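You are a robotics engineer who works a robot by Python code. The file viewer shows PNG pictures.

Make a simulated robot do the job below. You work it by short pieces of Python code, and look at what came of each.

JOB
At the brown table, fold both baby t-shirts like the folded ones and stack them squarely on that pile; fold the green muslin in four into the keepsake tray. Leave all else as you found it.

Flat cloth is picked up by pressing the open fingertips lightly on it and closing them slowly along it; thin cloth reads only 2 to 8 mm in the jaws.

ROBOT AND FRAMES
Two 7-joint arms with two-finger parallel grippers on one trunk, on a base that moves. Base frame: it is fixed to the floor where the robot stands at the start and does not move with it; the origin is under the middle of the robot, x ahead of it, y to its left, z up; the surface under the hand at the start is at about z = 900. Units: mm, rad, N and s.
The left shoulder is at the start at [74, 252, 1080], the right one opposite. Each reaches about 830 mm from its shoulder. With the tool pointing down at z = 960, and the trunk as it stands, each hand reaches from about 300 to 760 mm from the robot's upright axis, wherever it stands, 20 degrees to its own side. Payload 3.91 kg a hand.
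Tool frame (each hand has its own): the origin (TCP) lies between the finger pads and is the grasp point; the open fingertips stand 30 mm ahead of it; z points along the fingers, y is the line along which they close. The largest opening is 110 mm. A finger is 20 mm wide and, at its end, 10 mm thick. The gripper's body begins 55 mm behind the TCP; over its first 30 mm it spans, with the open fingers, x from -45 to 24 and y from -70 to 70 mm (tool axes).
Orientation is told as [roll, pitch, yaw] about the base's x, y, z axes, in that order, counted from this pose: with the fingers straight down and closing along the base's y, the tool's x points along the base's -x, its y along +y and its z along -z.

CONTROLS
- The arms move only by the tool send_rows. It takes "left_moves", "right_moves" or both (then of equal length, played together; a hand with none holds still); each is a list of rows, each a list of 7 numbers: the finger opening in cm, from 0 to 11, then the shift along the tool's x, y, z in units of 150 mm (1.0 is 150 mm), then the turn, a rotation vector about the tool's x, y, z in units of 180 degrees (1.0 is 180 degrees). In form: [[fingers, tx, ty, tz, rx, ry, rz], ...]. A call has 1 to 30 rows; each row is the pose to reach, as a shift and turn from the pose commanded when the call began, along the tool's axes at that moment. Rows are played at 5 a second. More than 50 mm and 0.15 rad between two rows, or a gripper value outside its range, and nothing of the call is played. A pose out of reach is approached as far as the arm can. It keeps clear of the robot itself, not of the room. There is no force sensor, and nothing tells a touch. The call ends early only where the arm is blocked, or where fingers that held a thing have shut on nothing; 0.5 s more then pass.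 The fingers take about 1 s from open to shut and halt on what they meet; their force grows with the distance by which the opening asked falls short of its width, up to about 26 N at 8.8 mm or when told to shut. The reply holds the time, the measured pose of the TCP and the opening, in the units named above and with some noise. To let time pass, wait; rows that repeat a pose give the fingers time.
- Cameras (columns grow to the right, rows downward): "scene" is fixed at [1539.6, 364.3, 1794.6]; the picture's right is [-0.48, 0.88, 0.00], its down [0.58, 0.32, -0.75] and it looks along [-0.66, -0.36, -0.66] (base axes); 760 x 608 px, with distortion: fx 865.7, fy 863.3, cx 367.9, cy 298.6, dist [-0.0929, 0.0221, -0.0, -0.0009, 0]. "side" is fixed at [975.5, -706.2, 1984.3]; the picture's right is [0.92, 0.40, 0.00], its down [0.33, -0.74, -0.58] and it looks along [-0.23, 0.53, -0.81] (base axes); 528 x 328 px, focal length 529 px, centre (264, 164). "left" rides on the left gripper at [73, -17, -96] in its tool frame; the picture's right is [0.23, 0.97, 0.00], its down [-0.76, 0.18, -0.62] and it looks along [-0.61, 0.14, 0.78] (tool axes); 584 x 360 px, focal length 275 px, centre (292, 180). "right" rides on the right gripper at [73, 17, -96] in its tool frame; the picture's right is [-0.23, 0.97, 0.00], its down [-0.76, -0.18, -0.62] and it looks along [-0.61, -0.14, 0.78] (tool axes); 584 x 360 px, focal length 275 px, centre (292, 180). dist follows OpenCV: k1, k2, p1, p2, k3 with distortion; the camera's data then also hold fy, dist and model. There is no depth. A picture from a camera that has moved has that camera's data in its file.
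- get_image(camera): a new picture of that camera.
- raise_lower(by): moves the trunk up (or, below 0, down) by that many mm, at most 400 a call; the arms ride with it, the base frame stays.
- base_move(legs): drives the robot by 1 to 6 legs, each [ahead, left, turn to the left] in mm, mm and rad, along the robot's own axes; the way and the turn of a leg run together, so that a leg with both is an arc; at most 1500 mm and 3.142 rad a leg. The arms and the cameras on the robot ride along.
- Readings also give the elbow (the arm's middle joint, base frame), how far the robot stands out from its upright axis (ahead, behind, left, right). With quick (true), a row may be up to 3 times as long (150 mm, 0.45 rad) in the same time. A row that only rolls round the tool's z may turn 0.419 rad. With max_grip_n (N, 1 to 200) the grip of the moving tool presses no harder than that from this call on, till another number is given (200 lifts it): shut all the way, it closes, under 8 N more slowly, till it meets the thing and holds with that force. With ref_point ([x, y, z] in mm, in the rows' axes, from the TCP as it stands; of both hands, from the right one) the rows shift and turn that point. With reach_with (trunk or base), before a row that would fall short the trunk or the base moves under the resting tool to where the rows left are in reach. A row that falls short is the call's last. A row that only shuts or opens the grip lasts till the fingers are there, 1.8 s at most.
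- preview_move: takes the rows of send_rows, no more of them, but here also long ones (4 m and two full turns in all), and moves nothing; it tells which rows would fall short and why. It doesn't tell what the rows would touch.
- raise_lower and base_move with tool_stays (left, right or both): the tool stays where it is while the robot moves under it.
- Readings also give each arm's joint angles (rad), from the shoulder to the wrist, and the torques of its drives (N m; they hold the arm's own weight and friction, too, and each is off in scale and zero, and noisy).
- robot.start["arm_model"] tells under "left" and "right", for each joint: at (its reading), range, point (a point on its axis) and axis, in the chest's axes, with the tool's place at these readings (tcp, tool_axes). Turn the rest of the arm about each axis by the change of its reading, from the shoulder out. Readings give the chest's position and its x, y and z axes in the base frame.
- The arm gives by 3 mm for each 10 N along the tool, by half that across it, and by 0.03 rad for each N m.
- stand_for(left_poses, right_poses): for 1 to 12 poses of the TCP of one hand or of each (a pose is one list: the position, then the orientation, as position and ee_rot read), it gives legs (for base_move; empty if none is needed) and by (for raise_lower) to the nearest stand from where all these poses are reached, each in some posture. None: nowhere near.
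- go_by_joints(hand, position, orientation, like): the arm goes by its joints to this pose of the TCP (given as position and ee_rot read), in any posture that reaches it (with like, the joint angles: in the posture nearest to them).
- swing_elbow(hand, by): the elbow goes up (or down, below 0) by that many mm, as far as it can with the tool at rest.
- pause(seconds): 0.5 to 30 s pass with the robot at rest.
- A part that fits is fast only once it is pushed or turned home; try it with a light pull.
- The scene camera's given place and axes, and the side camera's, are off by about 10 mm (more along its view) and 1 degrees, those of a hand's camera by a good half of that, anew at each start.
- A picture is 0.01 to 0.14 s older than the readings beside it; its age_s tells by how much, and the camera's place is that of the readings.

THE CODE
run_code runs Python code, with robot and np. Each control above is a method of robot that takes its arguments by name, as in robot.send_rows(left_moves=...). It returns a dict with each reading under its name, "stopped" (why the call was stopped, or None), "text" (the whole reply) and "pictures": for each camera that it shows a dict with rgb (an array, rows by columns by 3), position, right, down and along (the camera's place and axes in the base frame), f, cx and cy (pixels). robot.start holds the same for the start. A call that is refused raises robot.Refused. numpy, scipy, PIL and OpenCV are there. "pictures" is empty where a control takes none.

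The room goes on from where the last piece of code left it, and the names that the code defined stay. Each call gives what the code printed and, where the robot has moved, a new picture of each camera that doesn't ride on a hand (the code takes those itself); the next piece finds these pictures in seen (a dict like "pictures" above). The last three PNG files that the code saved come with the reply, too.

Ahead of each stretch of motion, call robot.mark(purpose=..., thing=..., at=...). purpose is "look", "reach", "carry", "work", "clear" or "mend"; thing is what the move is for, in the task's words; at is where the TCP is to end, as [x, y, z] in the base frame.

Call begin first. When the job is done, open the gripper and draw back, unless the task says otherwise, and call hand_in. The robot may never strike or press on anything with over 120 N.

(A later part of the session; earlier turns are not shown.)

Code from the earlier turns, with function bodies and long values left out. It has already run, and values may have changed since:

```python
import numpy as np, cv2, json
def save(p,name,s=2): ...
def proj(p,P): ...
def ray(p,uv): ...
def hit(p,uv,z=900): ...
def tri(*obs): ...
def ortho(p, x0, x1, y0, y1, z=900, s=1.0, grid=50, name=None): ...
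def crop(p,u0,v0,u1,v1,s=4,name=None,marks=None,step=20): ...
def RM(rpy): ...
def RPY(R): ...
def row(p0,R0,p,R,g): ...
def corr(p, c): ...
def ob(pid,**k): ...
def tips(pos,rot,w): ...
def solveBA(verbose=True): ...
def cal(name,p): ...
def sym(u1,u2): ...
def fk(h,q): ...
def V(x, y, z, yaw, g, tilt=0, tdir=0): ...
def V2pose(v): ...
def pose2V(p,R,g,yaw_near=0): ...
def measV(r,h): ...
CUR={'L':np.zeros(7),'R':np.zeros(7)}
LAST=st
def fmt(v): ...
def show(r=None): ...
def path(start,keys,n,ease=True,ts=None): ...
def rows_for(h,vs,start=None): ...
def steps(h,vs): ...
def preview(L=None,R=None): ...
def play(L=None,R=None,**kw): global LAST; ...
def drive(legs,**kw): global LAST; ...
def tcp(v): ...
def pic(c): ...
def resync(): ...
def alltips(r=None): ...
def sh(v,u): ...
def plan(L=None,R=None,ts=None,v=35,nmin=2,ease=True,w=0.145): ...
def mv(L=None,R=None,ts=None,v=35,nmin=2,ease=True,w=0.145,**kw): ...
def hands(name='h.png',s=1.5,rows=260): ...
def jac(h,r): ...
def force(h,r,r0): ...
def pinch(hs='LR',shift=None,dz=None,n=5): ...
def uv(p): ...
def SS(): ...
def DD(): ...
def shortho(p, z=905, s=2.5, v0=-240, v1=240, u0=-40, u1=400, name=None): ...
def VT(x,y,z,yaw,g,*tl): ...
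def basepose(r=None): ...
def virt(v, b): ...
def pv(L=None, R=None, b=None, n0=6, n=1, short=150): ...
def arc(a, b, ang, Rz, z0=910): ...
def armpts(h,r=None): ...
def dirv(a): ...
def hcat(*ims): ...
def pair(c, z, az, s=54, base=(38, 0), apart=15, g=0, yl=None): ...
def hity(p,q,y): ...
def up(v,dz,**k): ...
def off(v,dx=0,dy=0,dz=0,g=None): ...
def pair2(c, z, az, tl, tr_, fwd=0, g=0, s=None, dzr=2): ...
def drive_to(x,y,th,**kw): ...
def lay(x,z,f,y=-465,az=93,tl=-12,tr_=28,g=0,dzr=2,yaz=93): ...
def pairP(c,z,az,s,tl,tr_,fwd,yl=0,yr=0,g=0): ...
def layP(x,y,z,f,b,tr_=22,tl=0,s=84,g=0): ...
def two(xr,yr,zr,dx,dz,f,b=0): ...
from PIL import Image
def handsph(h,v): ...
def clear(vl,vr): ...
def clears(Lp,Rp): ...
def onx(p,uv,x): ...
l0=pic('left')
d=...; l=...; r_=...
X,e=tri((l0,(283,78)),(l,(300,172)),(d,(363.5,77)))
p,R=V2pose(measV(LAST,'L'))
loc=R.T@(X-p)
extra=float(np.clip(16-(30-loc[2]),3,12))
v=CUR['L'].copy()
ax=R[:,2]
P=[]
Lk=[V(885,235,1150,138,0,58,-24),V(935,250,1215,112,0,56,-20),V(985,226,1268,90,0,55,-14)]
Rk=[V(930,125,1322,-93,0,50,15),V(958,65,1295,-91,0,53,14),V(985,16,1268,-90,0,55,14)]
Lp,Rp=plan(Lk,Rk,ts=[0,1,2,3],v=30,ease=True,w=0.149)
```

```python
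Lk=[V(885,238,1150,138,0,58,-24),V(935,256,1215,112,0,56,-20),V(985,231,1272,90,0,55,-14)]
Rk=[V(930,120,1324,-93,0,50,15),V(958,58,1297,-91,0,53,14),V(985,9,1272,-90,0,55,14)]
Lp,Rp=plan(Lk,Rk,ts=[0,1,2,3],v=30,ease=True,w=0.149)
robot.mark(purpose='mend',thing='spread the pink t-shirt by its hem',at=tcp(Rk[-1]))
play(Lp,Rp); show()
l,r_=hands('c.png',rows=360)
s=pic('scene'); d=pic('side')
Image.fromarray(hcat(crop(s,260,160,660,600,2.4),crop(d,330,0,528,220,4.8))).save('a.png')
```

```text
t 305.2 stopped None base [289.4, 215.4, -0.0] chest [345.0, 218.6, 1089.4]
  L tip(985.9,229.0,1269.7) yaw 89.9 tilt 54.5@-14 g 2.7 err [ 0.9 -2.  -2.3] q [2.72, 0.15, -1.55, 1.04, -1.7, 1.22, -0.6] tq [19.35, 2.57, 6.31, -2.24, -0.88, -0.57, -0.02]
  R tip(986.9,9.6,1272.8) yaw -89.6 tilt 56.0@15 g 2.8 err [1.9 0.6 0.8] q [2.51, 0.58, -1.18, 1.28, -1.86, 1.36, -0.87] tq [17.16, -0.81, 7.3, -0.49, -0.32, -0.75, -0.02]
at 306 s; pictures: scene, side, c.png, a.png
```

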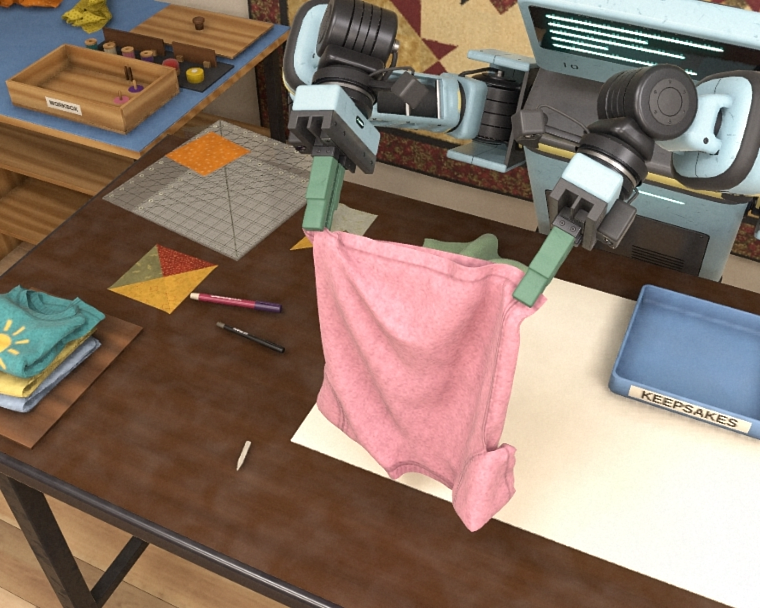

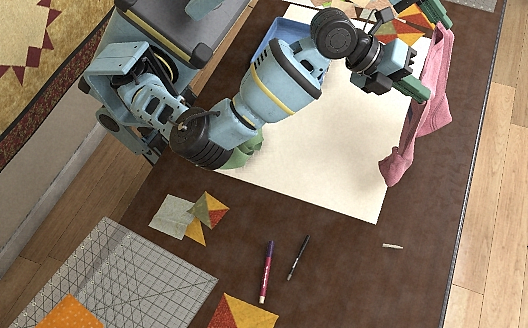

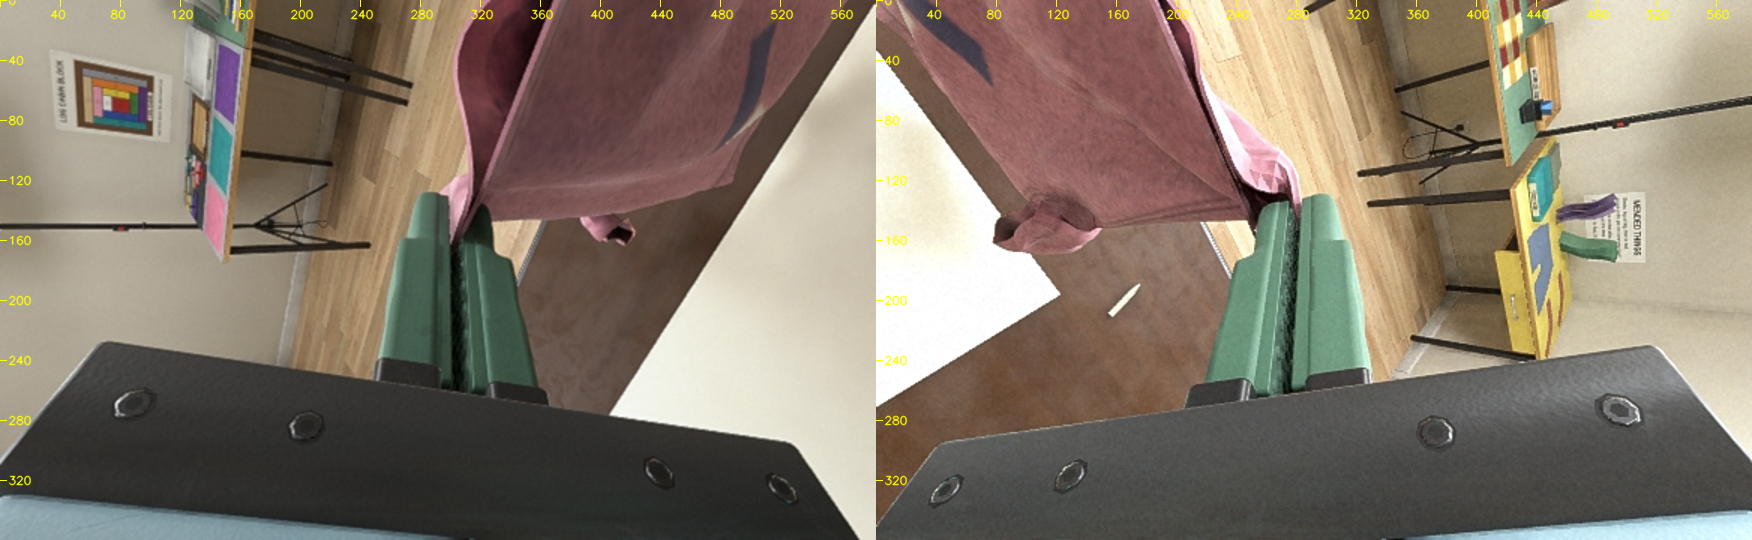

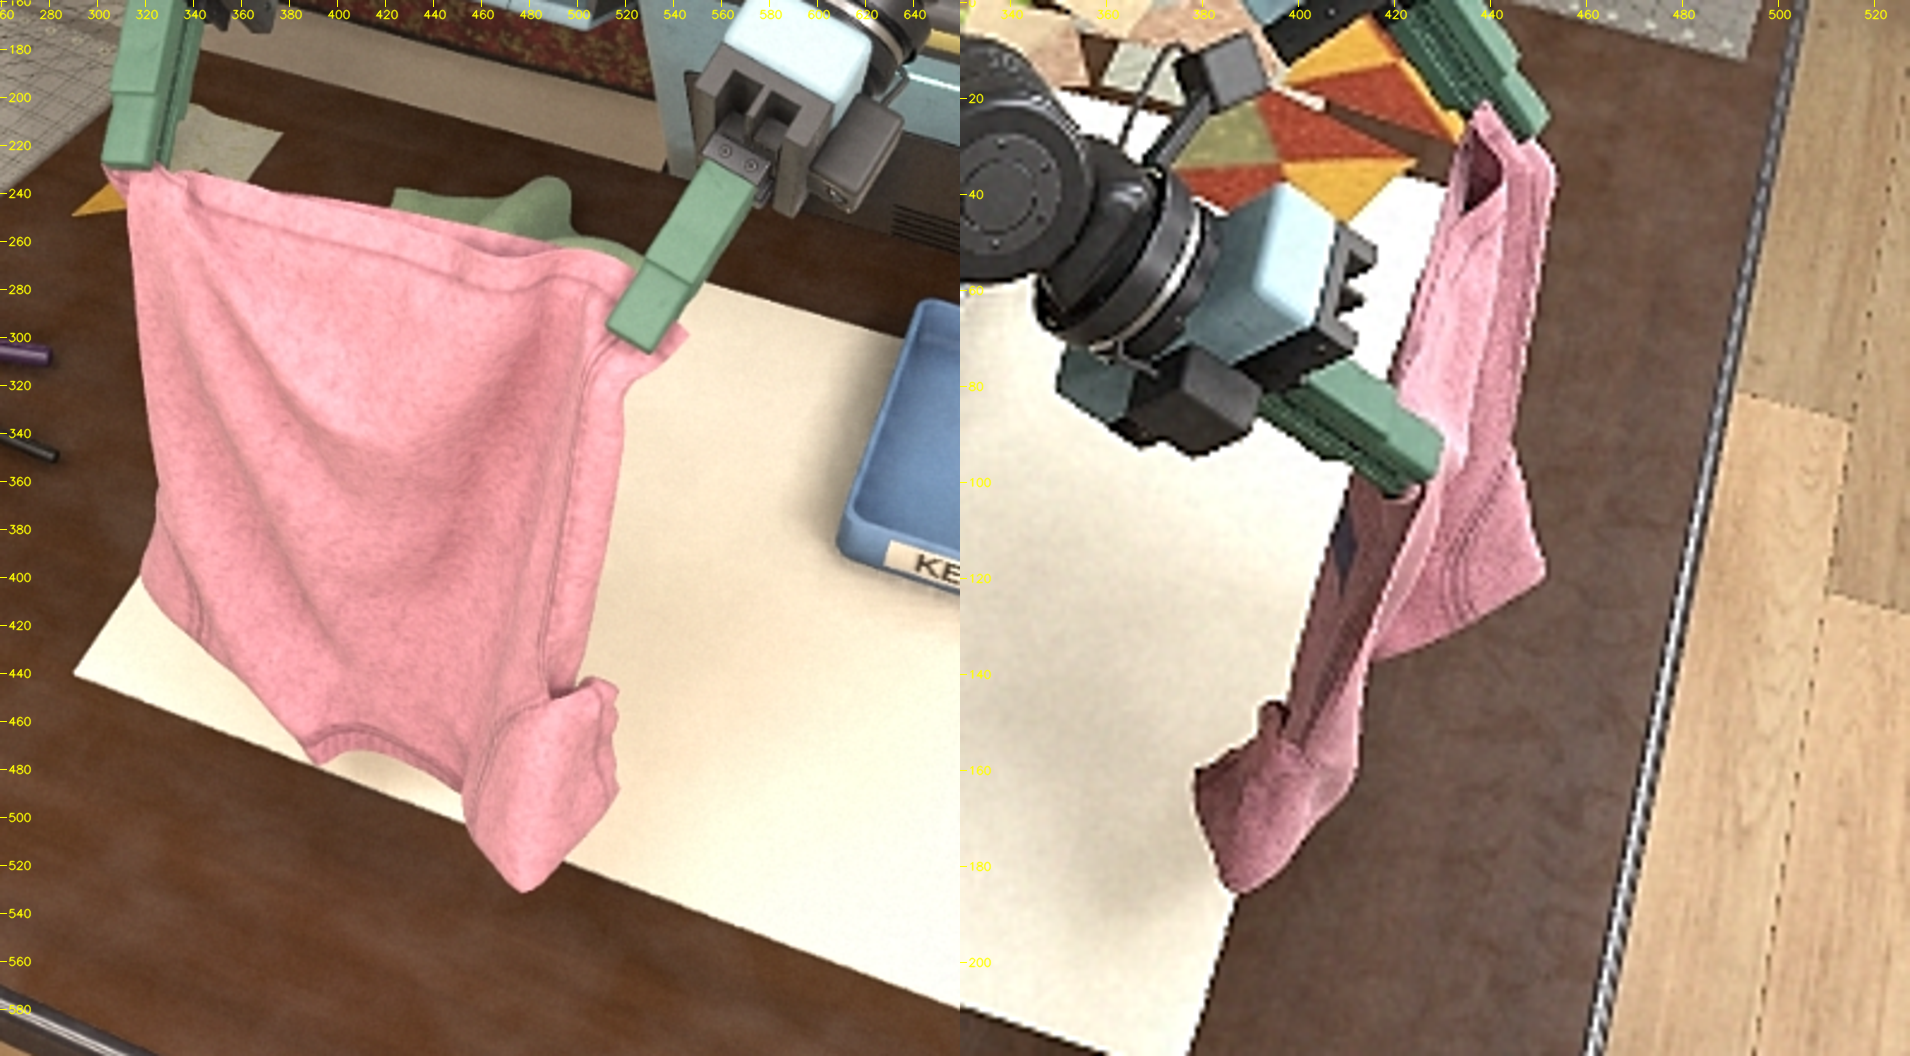

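```python
l=pic('left'); s=pic('scene'); d=pic('side'); r_=pic('right')
def bright(p,m=170):
    q=dict(p); q['rgb']=(np.clip(p['rgb'].astype(float)/m,0,1)**0.9*255).astype(np.uint8); return q
Image.fromarray(hcat(crop(bright(r_),60,110,170,185,8,step=10),crop(bright(l),370,110,480,185,8,step=10))).save('a.png')
Image.fromarray(hcat(crop(d,370,90,460,195,9,step=10),crop(s,440,420,540,540,8,step=10))).save('b.png')
```

```text
at 309 s; pictures: a.png, b.png
```

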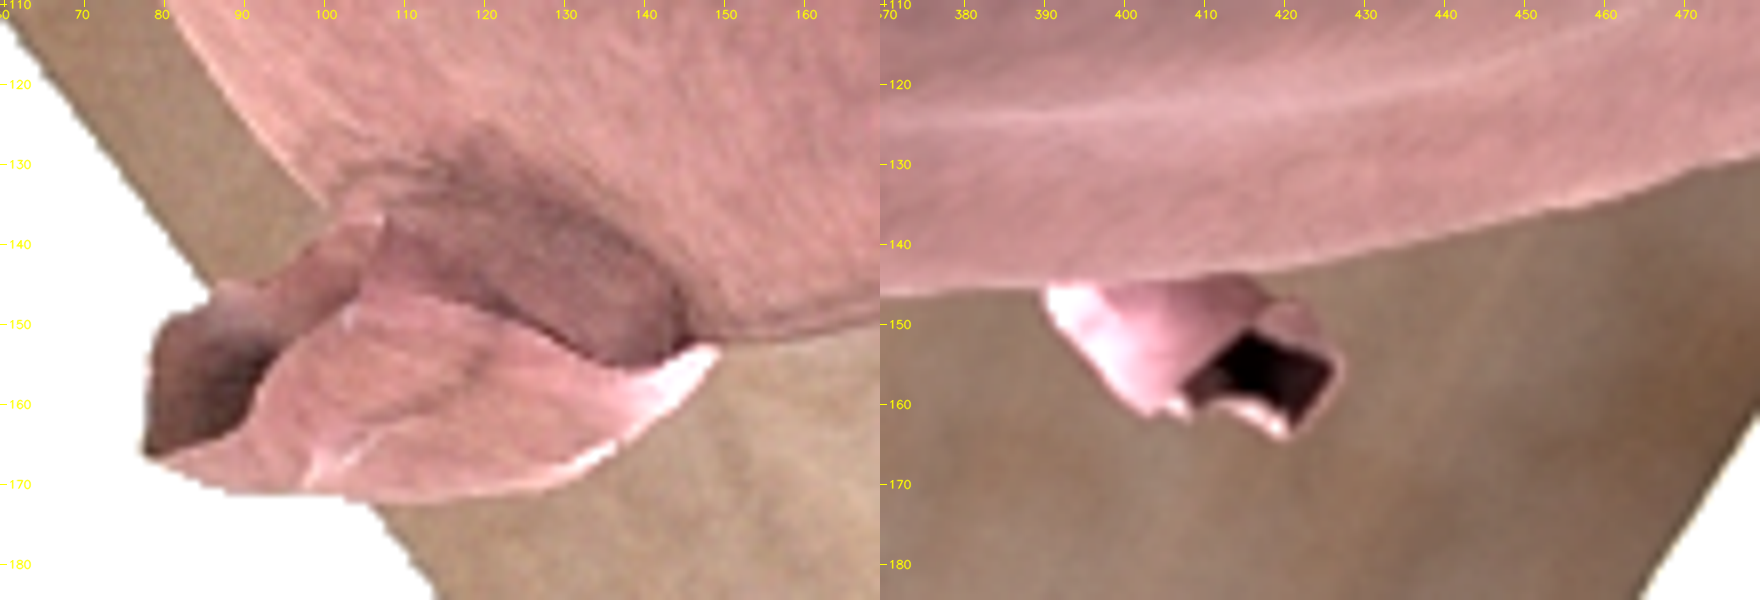

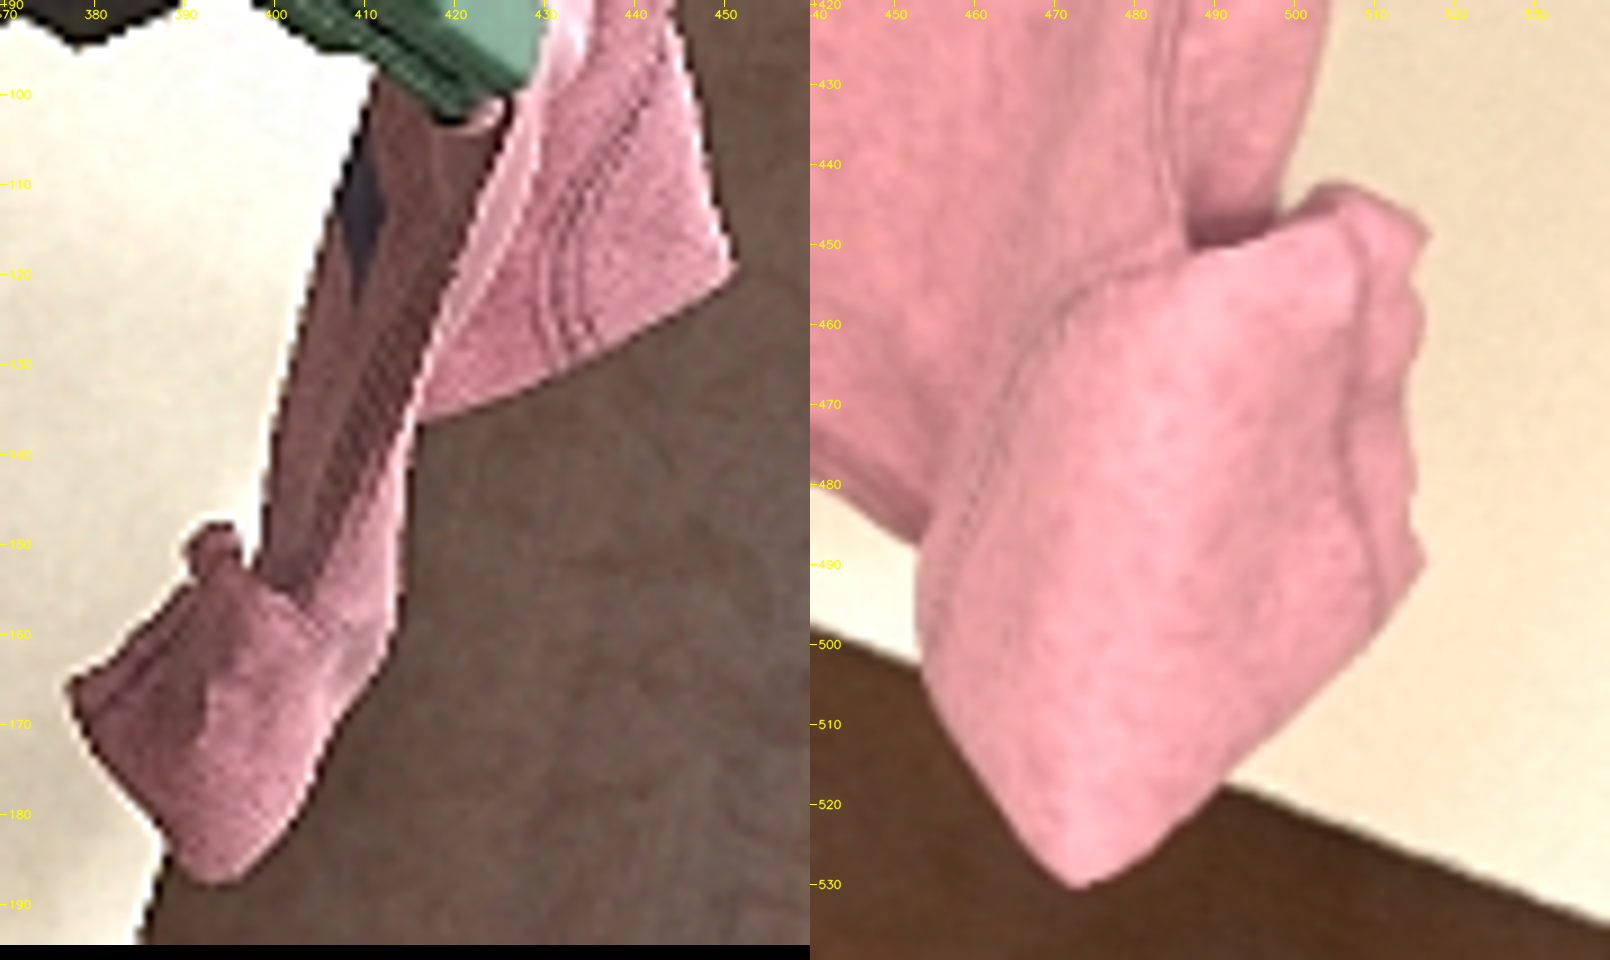

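```python
def hem(x,c,z,t,hs=111,out=14,az=0,g=0):
    n=dirv(az+90)
    return V(x+hs*n[0],c+hs*n[1],z,90+az,g,t,az-out),V(x-hs*n[0],c-hs*n[1],z,-90+az,g,t,az+out)
resync()
K=[hem(1052,108,1236,57),hem(1030,108,1192,55),hem(1000,125,1152,52),hem(965,195,1112,50),hem(935,215,1085,48)]
Lk=[k[0] for k in K];Rk=[k[1] for k in K]
Lp,Rp=plan(Lk,Rk,v=28)
print(len(Lp),min(clears(Lp,Rp)))
if preview(Lp,Rp):
    robot.mark(purpose='carry',thing='lay the pink t-shirt out flat',at=tcp(Rk[-1]))
    play(Lp,Rp); show()
    l,r_=hands('c.png',rows=360)
    s=pic('scene'); d=pic('side')
    Image.fromarray(hcat(crop(s,280,280,660,608,2.8),crop(d,330,50,500,230,5.2))).save('a.png')
```

```text
15 58.0
L max step [27.007  0.028]
R max step [26.878  0.028]
every row is in reach
t 312.2 stopped None base [289.4, 215.4, -0.0] chest [344.9, 218.8, 1089.5]
  L tip(933.4,327.0,1085.7) yaw 90.1 tilt 47.4@-14 g 2.7 err [-1.6  1.   0.7] q [2.56, 0.6, -1.69, 1.76, -1.87, 1.15, -0.29] tq [17.58, -1.02, 8.89, -2.65, -0.71, -0.28, -0.1]
  R tip(937.8,105.1,1084.8) yaw -89.6 tilt 49.0@14 g 2.8 err [ 2.8  1.1 -0.2] q [2.27, 0.6, -1.31, 1.77, -2.06, 1.36, -0.4] tq [16.61, 1.13, 9.18, -0.56, -0.39, -0.35, -0.03]
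at 312 s; pictures: scene, side, c.png, a.png
```

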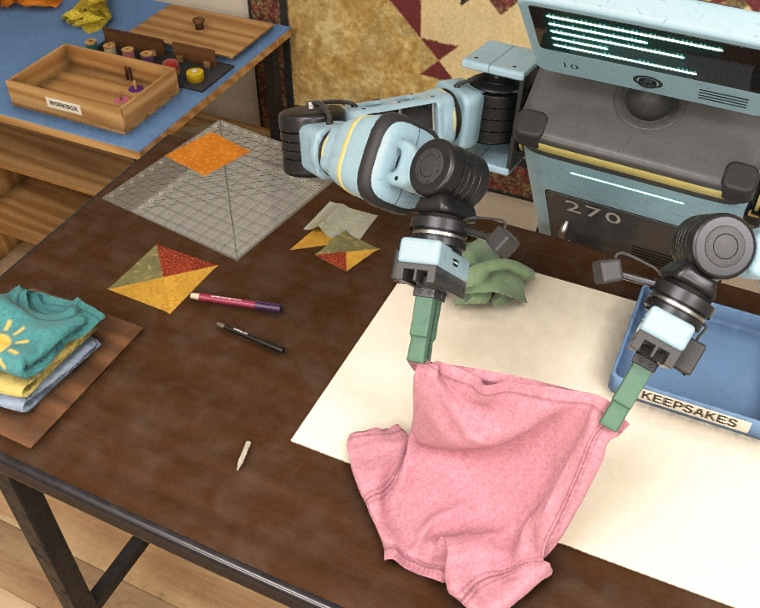

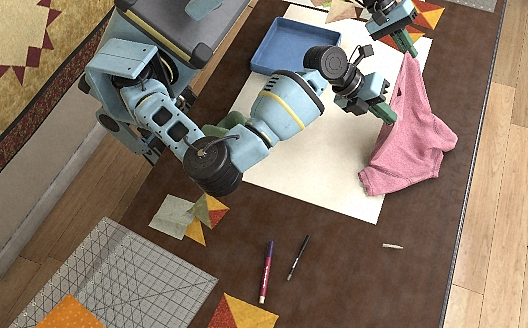

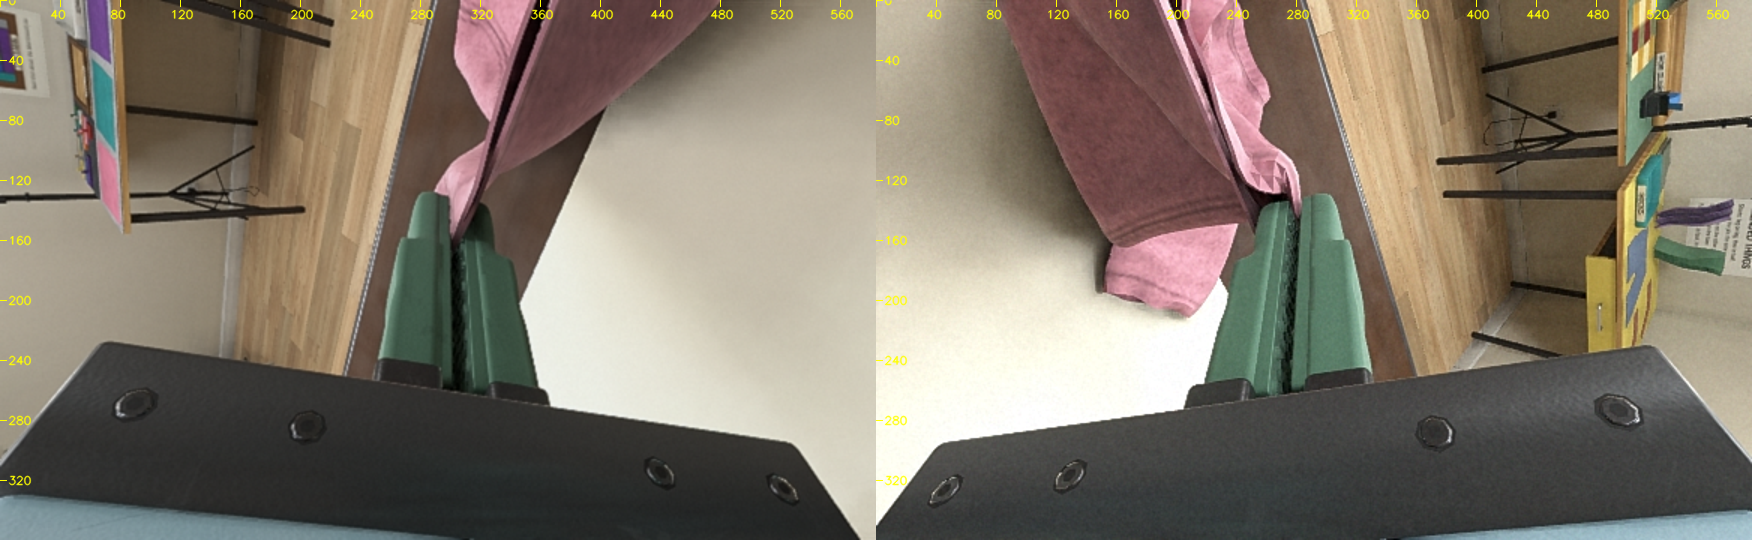

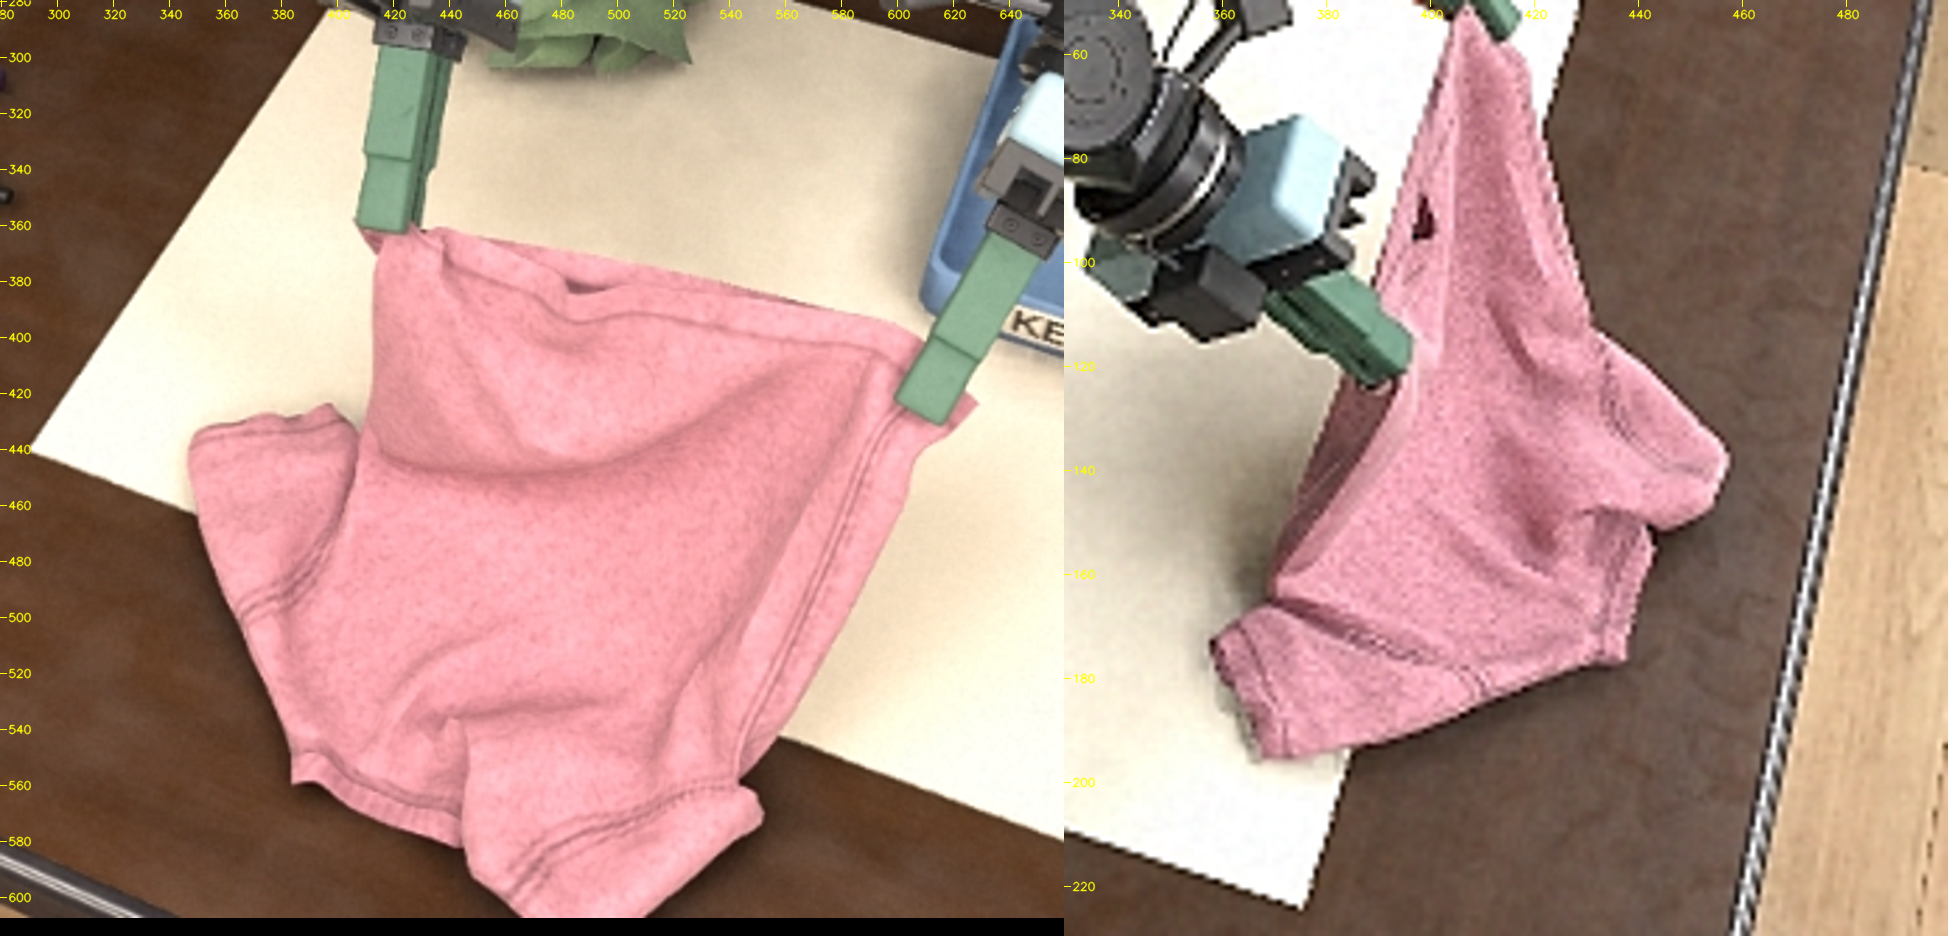

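```python
resync()
K=[hem(918,175,1082,47),hem(895,118,1070,46)]
Lk=[k[0] for k in K];Rk=[k[1] for k in K]
Lp,Rp=plan(Lk,Rk,v=24)
robot.mark(purpose='carry',thing='lay the pink t-shirt out flat',at=tcp(Rk[-1]))
play(Lp,Rp); show()
s=pic('scene'); d=pic('side')
Image.fromarray(hcat(crop(s,240,280,620,608,2.8),crop(d,310,60,480,240,5.2))).save('a.png')
```

```text
t 314.1 stopped None base [289.4, 215.4, -0.0] chest [344.9, 218.7, 1089.5]
  L tip(895.1,228.6,1070.4) yaw 90.2 tilt 45.6@-14 g 2.7 err [ 0.1 -0.4  0.4] q [2.57, 0.37, -1.68, 1.76, -1.89, 1.23, -0.06] tq [17.9, 0.91, 8.26, -2.44, -0.76, -0.1, -0.01]
  R tip(895.4,6.7,1068.3) yaw -89.5 tilt 47.3@14 g 2.8 err [ 0.4 -0.3 -1.7] q [2.21, 0.91, -1.25, 1.98, -1.96, 1.34, -0.5] tq [14.78, -0.32, 8.59, -1.29, -0.38, -0.25, 0.08]
at 314 s; pictures: scene, side, a.png
```

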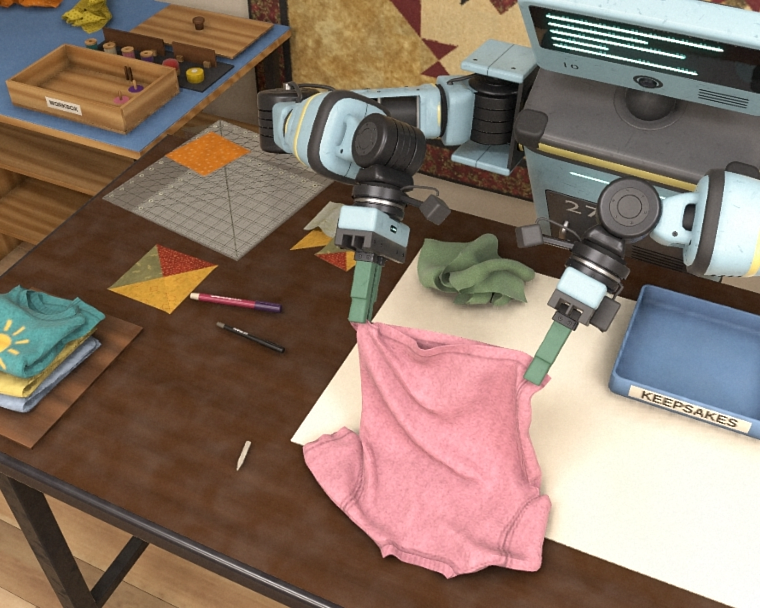

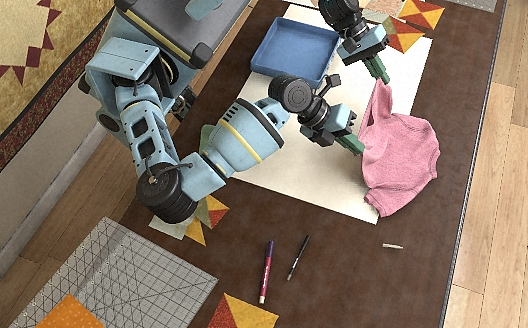

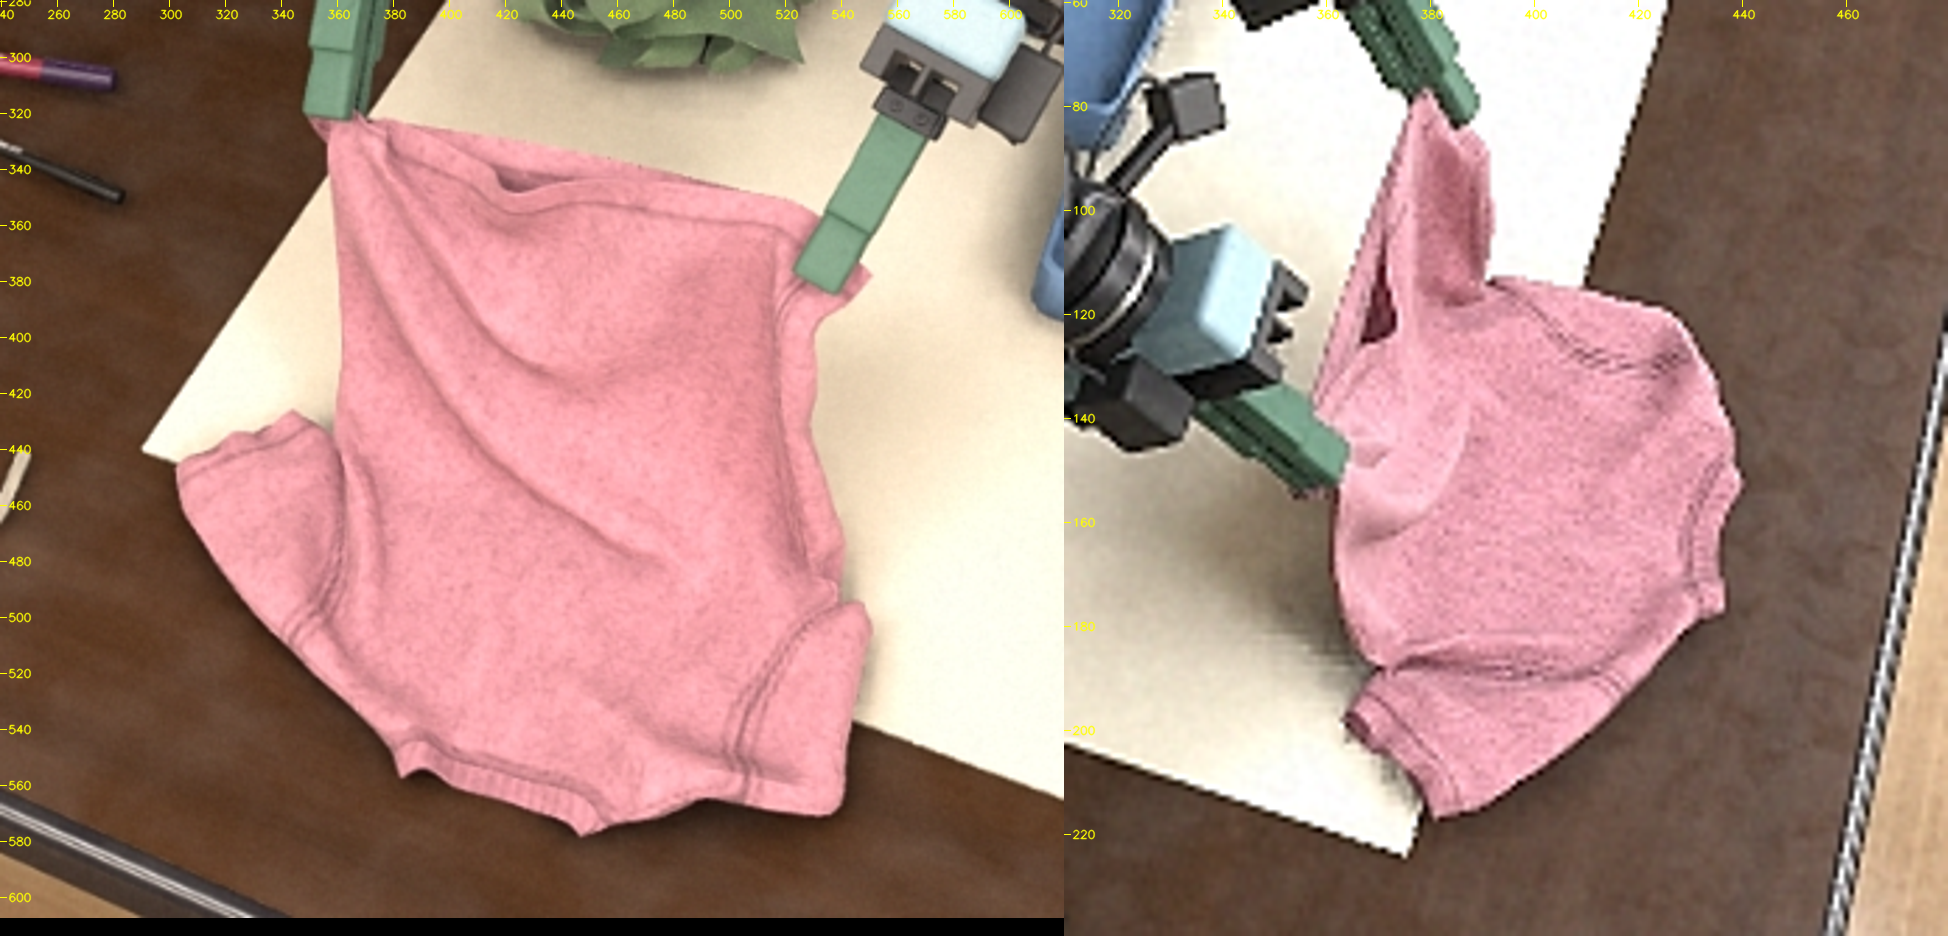

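```python
resync()
Lk=[V(925,255,1130,90,0,48,-16),V(950,295,1165,90,0,50,-18)]
Rk=[V(905,45,1080,-90,0,46,14),V(918,90,1090,-90,0,46,14)]
Lp,Rp=plan(Lk,Rk,v=24)
print(min(clears(Lp,Rp)),[round(np.linalg.norm(a[:3]-b[:3])) for a,b in zip(Lp,Rp)])
robot.mark(purpose='work',thing='free the left sleeve of the pink t-shirt',at=tcp(Lk[-1]))
play(Lp,Rp); show()
s=pic('scene'); d=pic('side'); l=pic('left')
Image.fromarray(hcat(crop(s,260,280,640,608,2.8),crop(d,330,30,500,230,4.8))).save('a.png')
crop(bright(l),200,0,584,260,3,'b.png');
```

```text
50.0 [217, 212, 210, 209, 212, 217, 221]
t 316.2 stopped None base [289.4, 215.4, -0.0] chest [344.8, 218.8, 1088.4]
  L tip(950.8,295.3,1164.4) yaw 89.9 tilt 49.6@-18 g 2.7 err [ 0.8  0.3 -0.6] q [2.62, 0.48, -1.6, 1.54, -1.74, 1.17, -0.42] tq [19.17, -1.55, 8.38, -2.55, -0.91, -0.28, 0.06]
  R tip(917.1,89.8,1091.0) yaw -89.6 tilt 47.3@14 g 2.8 err [-0.9 -0.2  1. ] q [2.29, 0.65, -1.29, 1.83, -2.0, 1.41, -0.4] tq [15.76, 0.8, 8.39, -1.07, -0.54, -0.24, 0.03]
at 317 s; pictures: scene, side, a.png, b.png
```

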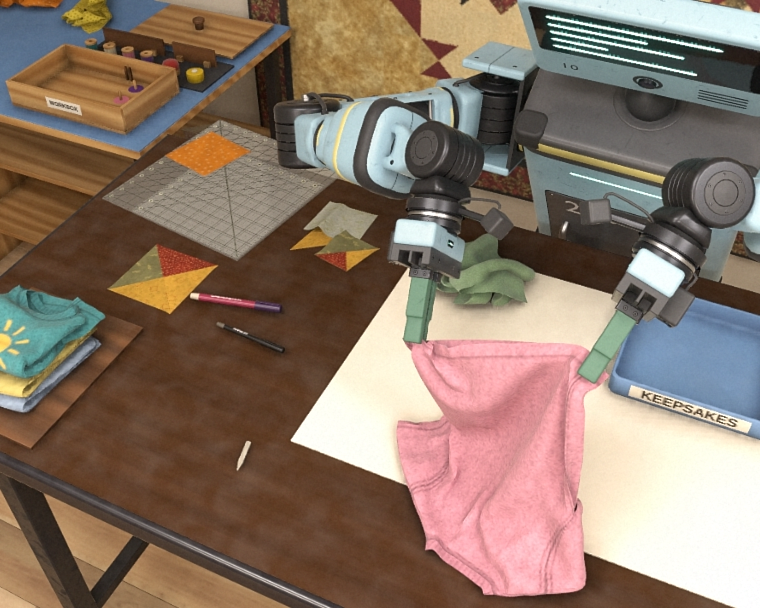

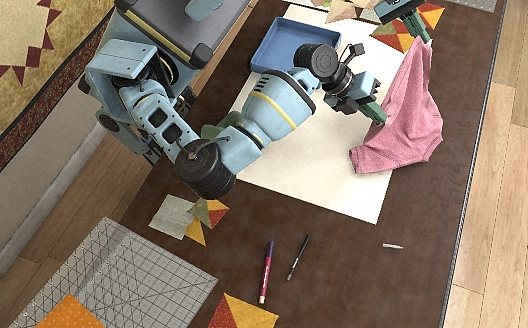

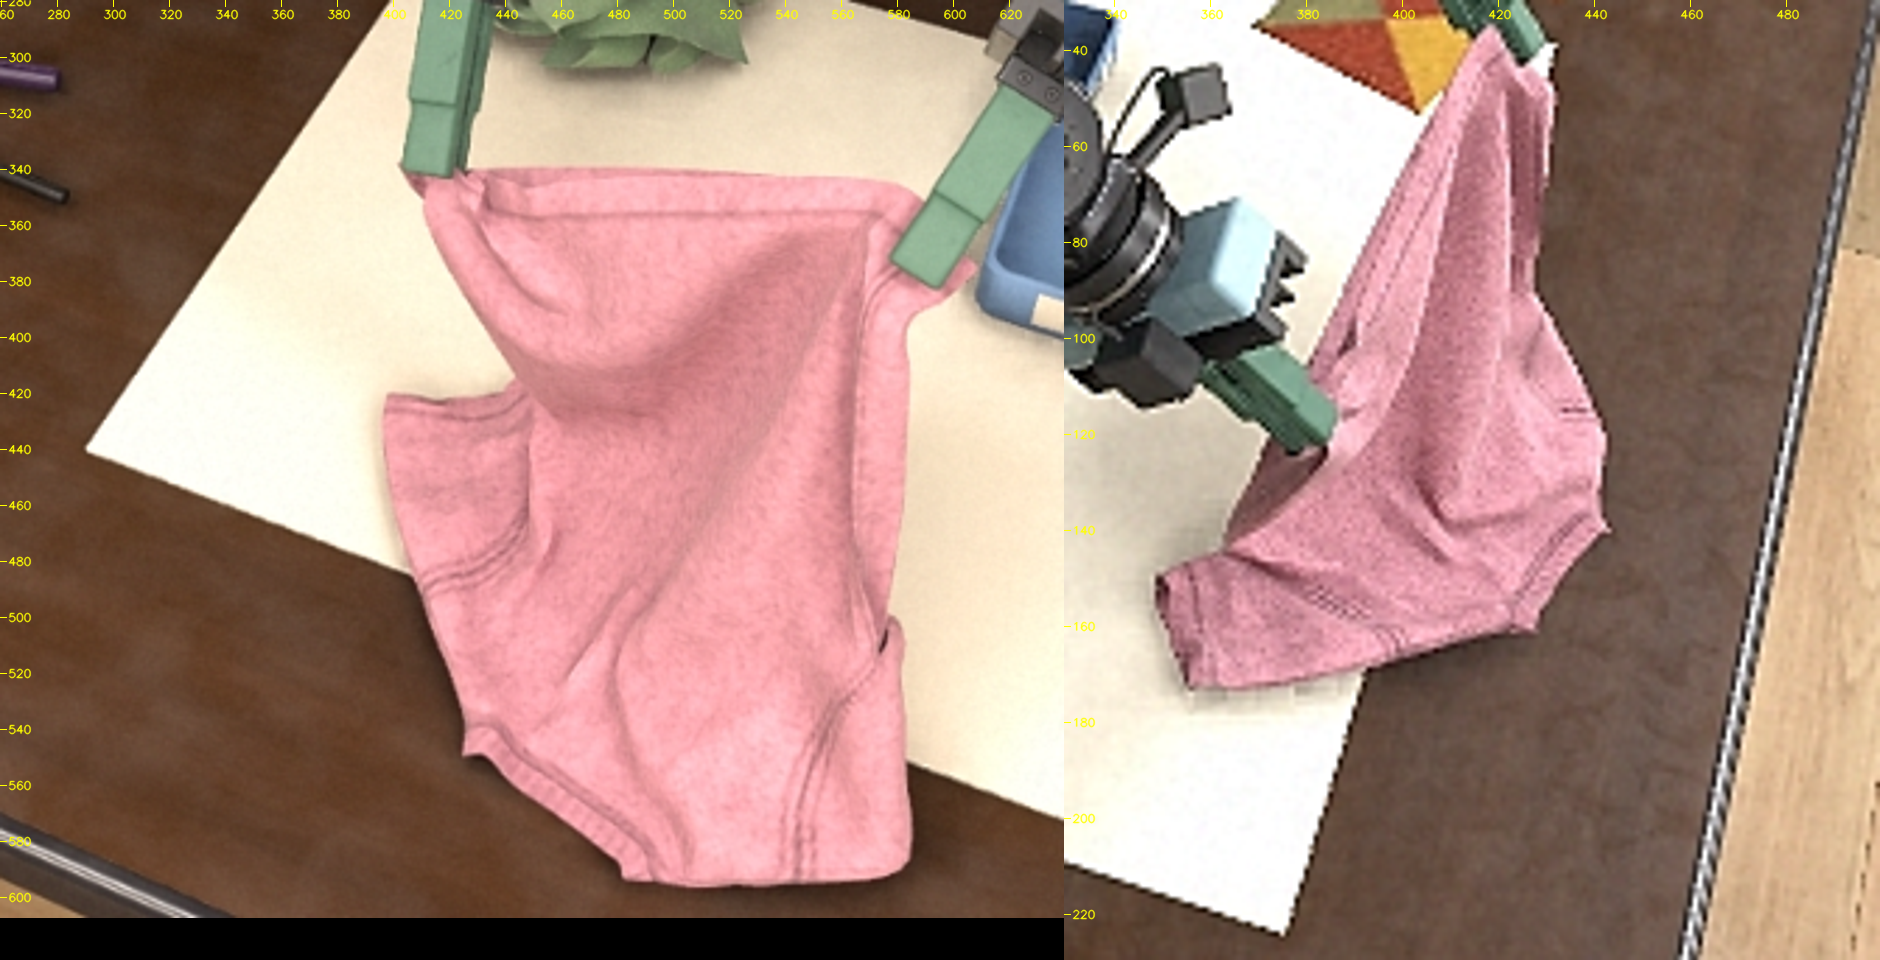

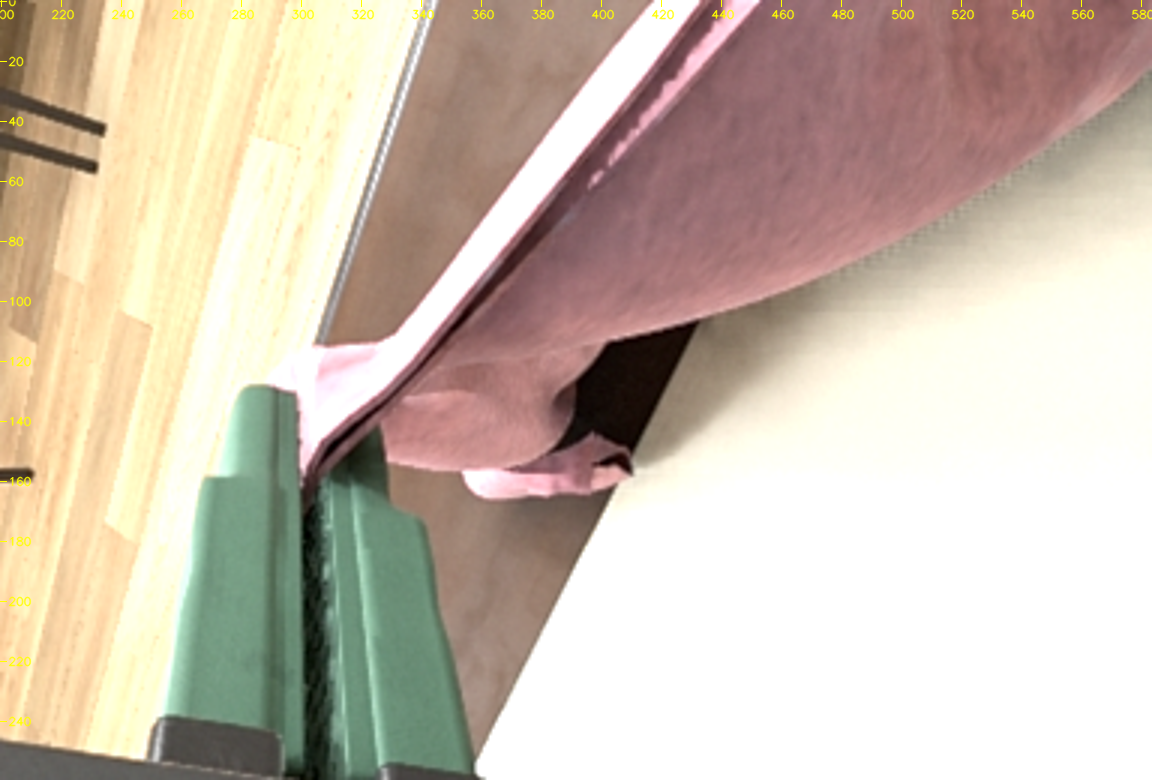

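```python
resync()
Lk=[V(950,245,1148,90,0,50,-17),V(935,195,1115,90,0,48,-15),V(905,178,1078,90,0,46,-14)]
Rk=[V(922,38,1088,-90,0,46,14),V(918,-20,1082,-90,0,46,14),V(900,-42,1072,-90,0,46,14)]
Lp,Rp=plan(Lk,Rk,v=24)
print(min(clears(Lp,Rp)),[round(np.linalg.norm(a[:3]-b[:3])) for a,b in zip(Lp,Rp)])
if preview(Lp,Rp):
    robot.mark(purpose='work',thing='free the left sleeve of the pink t-shirt',at=tcp(Lk[-1]))
    play(Lp,Rp); show()
    s=pic('scene'); d=pic('side'); l=pic('left')
    Image.fromarray(hcat(crop(s,220,260,620,608,2.7),crop(d,310,60,480,250,4.9))).save('a.png')
```

```text
46.0 [218, 215, 212, 209, 206, 205, 208, 212, 216, 220]
L max step [2.1919e+01 1.8000e-02]
R max step [18.162  0.   ]
every row is in reach
t 319.8 stopped None base [289.5, 215.4, -0.0] chest [345.1, 218.7, 1089.8]
  L tip(904.4,178.2,1078.3) yaw 89.9 tilt 45.4@-14 g 2.7 err [-0.6  0.2  0.3] q [2.58, 0.21, -1.68, 1.6, -1.86, 1.23, -0.08] tq [18.51, 1.03, 8.61, -3.61, -0.76, 0.15, -0.06]
  R tip(900.9,-42.5,1070.7) yaw -89.5 tilt 47.2@14 g 2.8 err [ 0.9 -0.5 -1.3] q [2.19, 1.01, -1.22, 1.95, -1.9, 1.3, -0.63] tq [14.77, 0.2, 9.36, -1.56, -0.29, -0.42, -0.01]
at 320 s; pictures: scene, side, a.png
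```

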